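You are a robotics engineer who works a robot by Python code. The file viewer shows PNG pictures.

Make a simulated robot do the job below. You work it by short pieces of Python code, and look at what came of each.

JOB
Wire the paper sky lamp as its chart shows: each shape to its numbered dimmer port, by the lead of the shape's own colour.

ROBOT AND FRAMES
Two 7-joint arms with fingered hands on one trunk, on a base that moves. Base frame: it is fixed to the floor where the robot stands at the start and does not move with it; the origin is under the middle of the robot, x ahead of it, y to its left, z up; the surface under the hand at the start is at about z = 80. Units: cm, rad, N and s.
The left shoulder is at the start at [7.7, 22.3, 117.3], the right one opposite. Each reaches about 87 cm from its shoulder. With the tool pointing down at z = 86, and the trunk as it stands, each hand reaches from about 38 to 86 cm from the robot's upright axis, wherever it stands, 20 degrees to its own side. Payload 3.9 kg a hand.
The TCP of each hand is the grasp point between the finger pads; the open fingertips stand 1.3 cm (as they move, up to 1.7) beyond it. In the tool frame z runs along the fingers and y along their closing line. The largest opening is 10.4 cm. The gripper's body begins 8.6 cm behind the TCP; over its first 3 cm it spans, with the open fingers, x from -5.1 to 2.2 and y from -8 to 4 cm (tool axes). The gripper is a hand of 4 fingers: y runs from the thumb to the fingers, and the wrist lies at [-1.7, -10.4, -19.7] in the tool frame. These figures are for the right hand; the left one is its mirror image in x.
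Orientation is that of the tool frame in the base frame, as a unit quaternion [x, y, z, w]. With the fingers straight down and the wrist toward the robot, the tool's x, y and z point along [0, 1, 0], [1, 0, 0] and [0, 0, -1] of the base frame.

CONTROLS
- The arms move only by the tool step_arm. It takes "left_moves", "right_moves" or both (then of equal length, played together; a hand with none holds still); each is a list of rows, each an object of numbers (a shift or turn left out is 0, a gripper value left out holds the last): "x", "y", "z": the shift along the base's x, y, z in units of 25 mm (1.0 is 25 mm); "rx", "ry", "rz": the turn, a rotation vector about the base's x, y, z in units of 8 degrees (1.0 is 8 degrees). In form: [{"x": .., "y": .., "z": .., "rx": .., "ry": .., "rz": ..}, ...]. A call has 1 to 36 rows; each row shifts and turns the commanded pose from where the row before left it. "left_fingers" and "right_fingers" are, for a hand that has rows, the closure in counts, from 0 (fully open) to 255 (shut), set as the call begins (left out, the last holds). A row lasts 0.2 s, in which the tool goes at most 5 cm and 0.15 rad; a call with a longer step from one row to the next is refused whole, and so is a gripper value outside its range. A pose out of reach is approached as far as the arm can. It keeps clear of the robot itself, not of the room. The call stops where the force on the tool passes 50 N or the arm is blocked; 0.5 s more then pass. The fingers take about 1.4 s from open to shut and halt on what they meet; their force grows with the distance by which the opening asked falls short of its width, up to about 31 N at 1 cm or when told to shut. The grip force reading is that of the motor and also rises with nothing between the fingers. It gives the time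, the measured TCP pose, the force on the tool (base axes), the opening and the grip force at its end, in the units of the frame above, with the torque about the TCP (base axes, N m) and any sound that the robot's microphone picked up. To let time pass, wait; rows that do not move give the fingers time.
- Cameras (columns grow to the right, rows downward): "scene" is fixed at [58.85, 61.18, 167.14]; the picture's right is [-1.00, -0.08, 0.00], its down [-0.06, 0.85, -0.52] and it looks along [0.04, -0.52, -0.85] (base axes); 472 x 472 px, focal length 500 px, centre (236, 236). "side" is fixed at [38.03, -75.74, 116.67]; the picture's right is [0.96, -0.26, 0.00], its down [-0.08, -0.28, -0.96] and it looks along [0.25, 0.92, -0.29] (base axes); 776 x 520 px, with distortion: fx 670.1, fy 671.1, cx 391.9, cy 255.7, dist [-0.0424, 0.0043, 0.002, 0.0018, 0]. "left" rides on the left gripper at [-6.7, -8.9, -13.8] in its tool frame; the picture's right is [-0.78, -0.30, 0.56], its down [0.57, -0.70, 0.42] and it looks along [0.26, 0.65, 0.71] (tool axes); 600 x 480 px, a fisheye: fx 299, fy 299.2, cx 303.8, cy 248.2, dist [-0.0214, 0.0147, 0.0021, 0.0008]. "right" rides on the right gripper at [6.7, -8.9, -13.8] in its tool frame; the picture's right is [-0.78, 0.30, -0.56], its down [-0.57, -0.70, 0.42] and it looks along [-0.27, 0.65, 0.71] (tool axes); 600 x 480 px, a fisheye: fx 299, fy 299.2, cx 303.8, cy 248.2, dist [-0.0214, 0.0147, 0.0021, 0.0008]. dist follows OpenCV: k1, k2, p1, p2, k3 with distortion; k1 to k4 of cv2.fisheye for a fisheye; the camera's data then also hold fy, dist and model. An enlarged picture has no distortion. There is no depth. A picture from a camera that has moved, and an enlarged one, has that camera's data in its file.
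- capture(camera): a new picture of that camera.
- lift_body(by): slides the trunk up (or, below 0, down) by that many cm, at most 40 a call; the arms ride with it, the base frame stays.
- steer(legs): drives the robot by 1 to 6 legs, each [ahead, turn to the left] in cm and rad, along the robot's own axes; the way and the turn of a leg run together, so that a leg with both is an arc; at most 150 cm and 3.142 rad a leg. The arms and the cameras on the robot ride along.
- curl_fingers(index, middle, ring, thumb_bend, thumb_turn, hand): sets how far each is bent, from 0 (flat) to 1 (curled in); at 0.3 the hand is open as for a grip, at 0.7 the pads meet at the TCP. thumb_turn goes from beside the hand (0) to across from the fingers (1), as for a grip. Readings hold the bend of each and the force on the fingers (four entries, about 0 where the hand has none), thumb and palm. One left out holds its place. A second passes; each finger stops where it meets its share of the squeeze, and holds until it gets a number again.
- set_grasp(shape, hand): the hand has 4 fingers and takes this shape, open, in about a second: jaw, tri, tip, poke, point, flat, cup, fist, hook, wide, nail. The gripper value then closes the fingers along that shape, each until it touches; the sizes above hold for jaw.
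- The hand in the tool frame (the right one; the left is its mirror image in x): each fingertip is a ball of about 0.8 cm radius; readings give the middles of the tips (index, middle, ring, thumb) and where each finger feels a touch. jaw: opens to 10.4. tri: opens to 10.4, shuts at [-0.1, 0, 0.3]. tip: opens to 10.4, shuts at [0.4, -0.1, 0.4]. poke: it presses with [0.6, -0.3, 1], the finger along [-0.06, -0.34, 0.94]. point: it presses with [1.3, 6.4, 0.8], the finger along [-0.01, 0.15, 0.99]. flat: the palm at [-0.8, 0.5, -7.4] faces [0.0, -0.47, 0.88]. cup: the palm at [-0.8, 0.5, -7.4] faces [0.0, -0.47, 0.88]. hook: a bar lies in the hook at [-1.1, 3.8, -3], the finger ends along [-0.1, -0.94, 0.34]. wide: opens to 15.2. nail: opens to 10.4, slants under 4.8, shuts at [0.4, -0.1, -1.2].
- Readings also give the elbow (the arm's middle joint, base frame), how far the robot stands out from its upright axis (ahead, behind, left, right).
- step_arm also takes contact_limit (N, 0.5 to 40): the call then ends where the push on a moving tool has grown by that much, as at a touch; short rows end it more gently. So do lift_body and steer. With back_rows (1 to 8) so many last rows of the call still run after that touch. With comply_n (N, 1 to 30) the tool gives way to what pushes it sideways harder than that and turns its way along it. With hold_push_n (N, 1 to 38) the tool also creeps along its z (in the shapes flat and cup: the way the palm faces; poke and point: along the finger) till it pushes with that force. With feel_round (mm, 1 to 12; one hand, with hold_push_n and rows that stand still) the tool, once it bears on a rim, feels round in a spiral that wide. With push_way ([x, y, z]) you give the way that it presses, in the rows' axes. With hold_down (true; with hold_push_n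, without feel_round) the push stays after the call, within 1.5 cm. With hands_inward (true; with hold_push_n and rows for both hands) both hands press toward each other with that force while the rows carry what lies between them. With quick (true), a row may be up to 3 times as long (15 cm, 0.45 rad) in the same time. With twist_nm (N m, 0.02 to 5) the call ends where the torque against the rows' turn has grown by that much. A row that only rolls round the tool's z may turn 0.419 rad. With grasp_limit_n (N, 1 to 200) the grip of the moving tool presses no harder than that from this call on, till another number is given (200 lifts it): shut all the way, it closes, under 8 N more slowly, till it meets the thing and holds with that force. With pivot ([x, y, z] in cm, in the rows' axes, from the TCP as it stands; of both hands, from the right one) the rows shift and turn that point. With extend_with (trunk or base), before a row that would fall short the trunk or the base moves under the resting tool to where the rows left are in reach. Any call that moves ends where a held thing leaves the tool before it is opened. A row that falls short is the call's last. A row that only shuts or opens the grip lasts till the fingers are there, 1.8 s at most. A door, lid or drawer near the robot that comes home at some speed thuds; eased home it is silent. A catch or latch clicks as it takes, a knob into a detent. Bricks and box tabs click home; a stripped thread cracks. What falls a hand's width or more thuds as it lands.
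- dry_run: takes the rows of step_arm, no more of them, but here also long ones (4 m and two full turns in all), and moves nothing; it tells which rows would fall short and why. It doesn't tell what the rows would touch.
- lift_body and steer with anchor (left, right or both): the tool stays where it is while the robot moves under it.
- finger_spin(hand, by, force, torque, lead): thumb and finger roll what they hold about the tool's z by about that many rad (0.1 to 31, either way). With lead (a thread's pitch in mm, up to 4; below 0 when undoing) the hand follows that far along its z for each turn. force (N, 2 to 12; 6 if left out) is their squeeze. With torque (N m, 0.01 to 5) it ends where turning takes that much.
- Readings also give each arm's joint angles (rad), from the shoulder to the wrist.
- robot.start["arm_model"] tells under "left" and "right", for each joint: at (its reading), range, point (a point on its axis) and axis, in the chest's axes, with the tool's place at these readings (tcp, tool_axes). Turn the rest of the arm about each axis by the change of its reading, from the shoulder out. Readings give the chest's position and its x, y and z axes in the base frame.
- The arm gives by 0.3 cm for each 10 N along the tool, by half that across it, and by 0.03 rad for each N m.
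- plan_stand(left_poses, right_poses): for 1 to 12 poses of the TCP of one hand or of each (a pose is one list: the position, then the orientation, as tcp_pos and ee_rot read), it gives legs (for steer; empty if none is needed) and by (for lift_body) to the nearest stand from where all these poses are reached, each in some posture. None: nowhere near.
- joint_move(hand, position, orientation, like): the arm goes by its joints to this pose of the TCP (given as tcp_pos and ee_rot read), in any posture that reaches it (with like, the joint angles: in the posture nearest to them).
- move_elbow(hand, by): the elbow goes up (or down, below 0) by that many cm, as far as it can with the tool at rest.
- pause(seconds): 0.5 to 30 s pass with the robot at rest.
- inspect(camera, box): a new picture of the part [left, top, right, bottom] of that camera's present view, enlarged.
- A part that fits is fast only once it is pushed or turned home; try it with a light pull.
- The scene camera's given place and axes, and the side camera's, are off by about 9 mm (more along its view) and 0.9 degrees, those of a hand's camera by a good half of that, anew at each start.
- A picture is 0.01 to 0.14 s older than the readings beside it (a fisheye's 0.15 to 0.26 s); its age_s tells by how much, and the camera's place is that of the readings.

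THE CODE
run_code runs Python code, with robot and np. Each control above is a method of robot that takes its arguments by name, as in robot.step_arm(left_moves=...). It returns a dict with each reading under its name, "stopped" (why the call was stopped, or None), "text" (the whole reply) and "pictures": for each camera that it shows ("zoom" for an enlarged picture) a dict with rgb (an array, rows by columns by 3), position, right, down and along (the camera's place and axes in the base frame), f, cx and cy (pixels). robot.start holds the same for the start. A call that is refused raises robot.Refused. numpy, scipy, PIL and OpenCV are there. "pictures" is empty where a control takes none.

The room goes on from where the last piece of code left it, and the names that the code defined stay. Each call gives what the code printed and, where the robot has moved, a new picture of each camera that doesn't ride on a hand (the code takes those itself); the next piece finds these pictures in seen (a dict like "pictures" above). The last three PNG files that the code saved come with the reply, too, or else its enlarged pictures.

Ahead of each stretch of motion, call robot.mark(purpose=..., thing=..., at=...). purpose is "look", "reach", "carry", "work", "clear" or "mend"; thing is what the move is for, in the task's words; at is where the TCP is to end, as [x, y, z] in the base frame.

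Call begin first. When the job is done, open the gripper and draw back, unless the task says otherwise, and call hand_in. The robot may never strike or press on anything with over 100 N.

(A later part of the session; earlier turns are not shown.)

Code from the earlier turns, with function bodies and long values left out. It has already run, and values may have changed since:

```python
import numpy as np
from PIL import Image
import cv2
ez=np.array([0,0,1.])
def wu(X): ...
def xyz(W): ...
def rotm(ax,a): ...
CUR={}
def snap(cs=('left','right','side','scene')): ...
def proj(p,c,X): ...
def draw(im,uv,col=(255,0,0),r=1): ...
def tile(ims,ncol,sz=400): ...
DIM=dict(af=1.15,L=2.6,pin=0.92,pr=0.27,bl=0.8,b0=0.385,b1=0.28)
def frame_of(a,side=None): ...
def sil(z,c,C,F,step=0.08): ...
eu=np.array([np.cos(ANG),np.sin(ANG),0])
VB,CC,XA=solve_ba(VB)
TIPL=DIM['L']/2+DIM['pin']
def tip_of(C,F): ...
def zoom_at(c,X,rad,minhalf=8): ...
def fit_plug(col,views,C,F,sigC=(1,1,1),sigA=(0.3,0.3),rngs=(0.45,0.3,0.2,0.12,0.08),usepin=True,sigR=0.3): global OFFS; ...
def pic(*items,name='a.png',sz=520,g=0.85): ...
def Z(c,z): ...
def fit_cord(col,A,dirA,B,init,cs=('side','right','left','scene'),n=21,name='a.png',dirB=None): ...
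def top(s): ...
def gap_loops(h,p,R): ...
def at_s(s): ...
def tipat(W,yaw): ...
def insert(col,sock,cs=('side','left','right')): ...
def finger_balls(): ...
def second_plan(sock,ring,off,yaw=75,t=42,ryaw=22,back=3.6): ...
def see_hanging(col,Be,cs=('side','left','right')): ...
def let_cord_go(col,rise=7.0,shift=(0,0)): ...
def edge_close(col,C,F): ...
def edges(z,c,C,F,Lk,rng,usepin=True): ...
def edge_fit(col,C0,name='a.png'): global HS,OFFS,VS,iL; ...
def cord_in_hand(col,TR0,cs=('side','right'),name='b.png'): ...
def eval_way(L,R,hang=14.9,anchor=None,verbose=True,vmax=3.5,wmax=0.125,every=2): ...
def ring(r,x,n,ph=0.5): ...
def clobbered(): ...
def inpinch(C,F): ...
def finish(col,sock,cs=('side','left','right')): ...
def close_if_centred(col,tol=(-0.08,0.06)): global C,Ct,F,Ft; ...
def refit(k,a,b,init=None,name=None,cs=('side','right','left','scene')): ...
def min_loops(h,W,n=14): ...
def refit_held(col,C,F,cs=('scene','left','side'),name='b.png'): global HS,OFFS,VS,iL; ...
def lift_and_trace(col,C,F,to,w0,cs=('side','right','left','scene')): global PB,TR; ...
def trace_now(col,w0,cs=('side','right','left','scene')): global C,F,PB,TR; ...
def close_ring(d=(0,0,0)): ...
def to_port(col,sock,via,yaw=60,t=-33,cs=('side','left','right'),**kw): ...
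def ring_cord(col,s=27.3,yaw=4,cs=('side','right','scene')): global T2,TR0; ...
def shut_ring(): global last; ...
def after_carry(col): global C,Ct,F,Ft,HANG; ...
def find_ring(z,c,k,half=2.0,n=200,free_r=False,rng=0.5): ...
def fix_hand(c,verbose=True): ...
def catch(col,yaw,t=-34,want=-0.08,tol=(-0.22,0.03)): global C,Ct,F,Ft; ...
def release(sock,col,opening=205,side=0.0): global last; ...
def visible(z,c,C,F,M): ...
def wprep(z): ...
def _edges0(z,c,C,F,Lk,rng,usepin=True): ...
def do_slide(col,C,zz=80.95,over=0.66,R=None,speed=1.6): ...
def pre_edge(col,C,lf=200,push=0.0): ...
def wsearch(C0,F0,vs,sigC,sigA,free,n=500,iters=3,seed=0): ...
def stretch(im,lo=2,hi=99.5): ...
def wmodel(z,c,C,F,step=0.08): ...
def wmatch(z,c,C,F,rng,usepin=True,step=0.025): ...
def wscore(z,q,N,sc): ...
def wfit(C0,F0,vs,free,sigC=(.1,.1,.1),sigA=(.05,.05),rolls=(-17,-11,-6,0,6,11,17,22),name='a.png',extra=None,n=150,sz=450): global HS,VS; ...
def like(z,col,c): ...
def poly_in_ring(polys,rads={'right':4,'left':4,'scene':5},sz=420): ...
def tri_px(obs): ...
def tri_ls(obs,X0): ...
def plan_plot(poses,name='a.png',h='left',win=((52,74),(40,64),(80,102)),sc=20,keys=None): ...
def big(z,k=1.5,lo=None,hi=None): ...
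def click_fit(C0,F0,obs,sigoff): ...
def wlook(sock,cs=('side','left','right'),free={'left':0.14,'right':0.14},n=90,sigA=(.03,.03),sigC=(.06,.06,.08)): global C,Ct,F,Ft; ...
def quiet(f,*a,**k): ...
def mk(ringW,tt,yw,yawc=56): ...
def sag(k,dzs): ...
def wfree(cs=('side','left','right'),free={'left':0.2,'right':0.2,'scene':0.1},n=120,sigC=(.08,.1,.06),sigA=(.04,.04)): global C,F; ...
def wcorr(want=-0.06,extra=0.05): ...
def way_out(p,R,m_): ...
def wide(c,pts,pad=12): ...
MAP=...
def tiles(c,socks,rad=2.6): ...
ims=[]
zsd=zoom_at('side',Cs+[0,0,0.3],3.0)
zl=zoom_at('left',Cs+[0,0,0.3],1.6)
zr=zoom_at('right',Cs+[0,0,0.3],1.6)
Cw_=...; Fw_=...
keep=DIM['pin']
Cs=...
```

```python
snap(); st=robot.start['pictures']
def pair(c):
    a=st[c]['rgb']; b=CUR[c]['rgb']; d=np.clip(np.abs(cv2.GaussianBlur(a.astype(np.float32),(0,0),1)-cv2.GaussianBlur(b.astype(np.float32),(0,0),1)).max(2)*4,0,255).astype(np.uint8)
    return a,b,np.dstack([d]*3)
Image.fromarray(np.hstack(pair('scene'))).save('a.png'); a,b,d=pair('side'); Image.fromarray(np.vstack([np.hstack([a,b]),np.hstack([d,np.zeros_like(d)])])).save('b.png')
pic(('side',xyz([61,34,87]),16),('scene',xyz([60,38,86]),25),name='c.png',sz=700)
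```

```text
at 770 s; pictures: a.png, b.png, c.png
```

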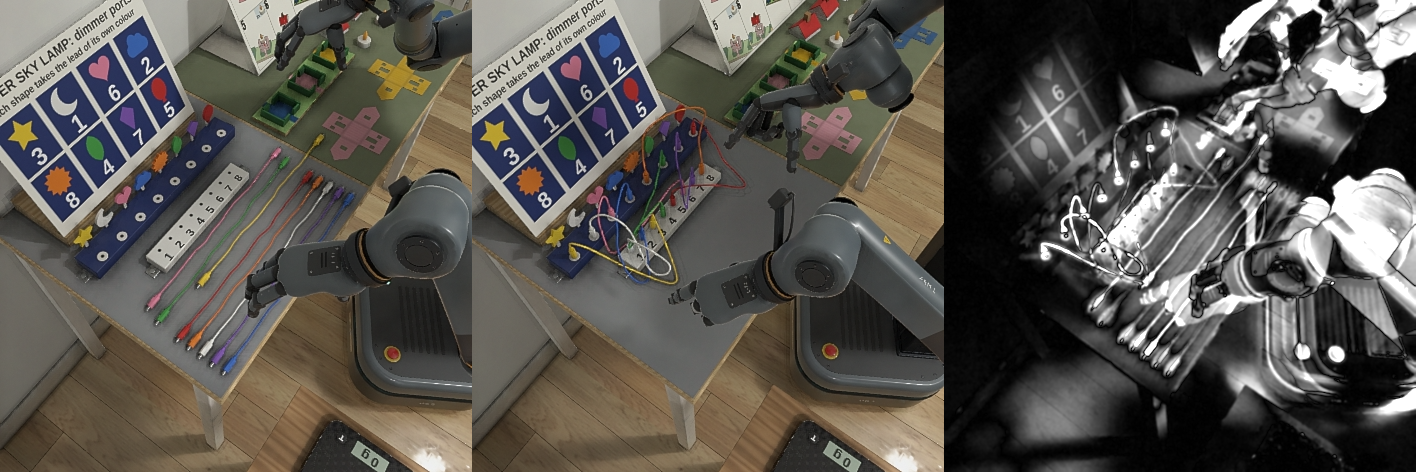

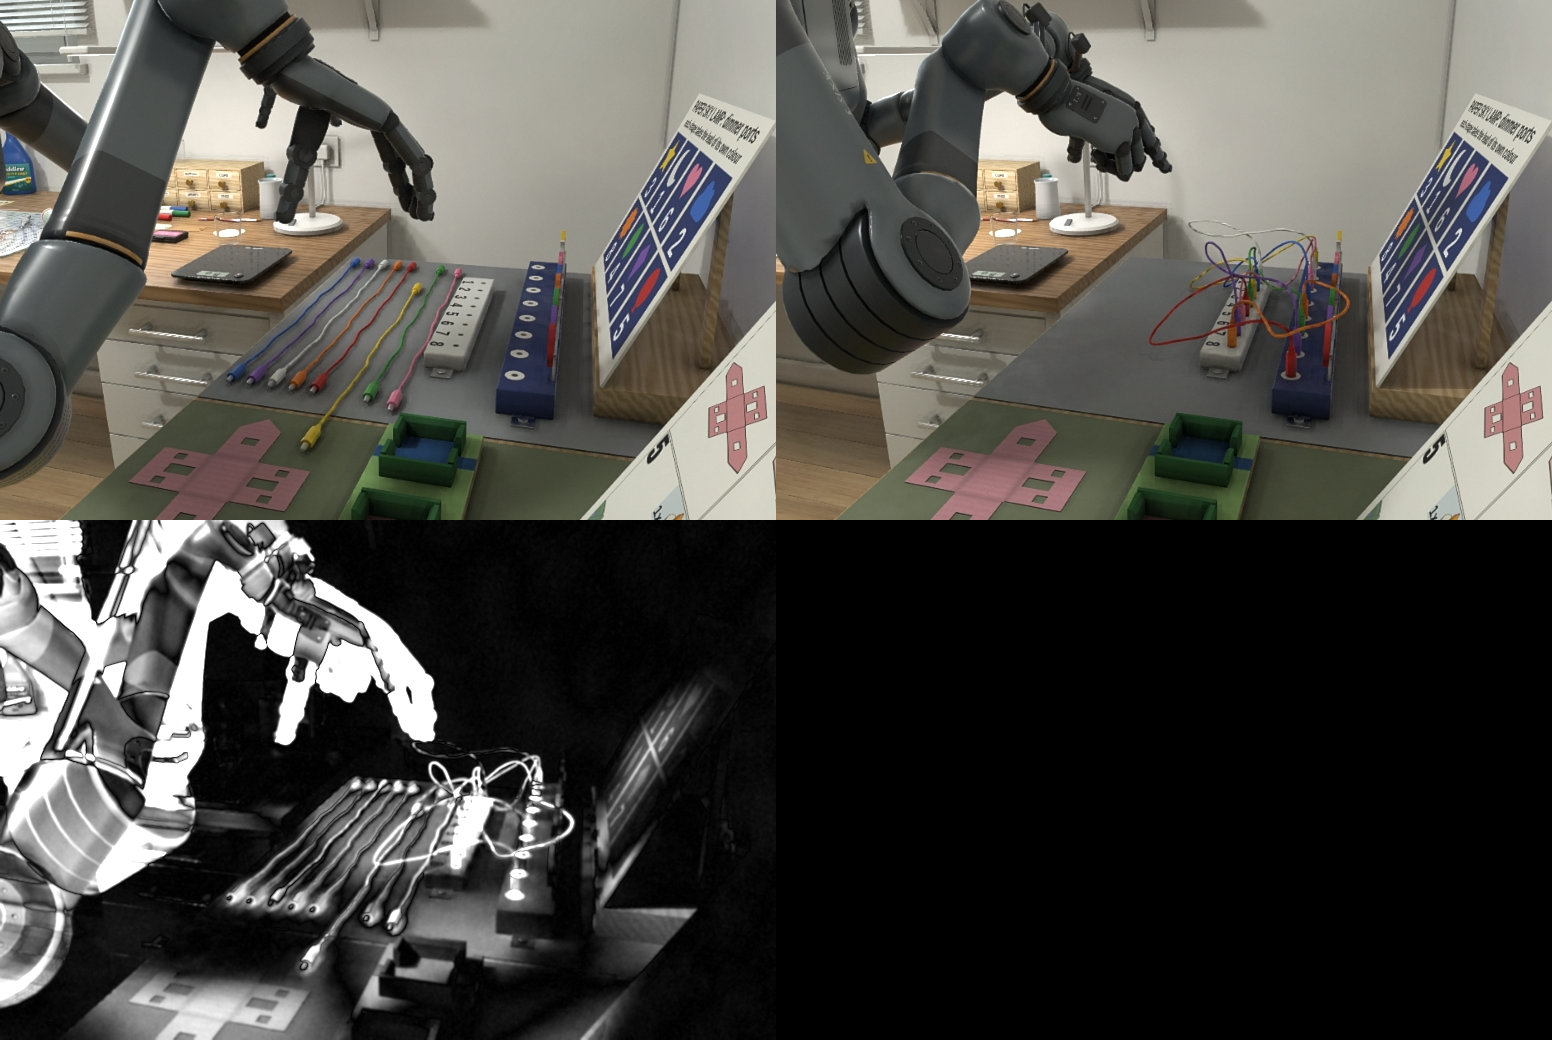

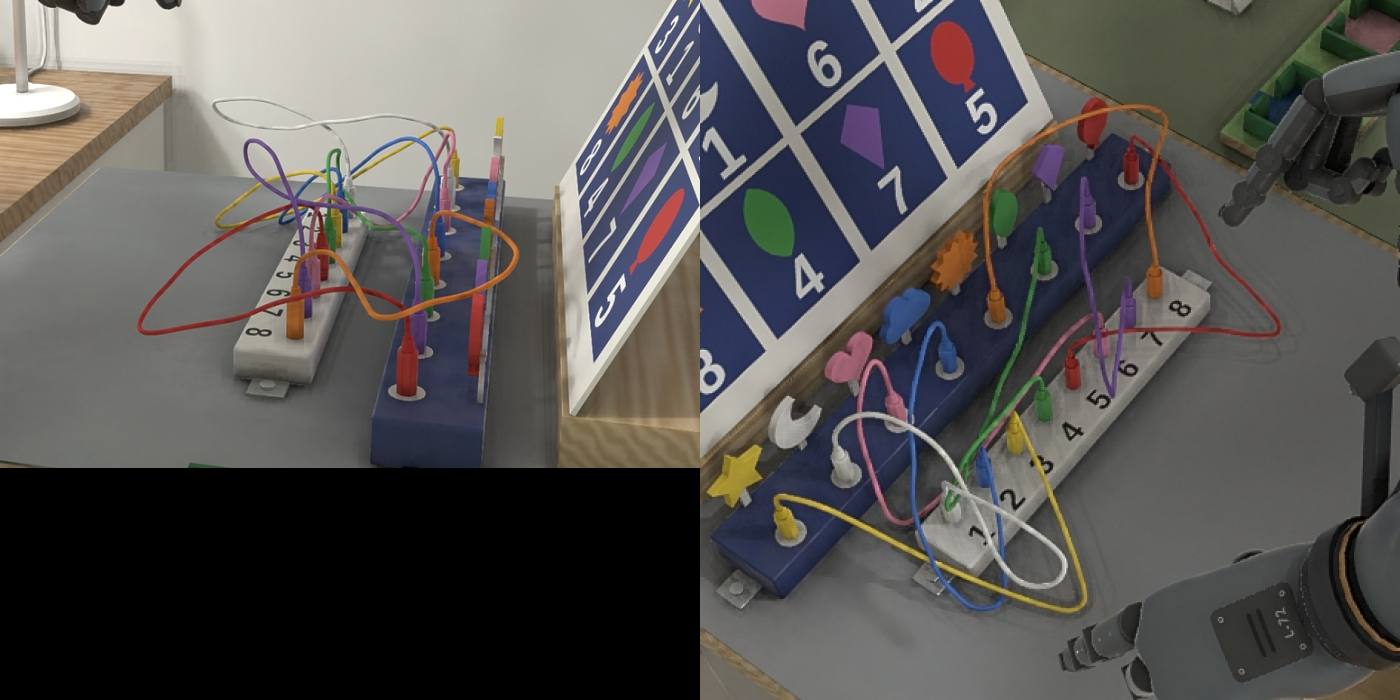

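Request:
hand_in()

```text
Handed in.
```

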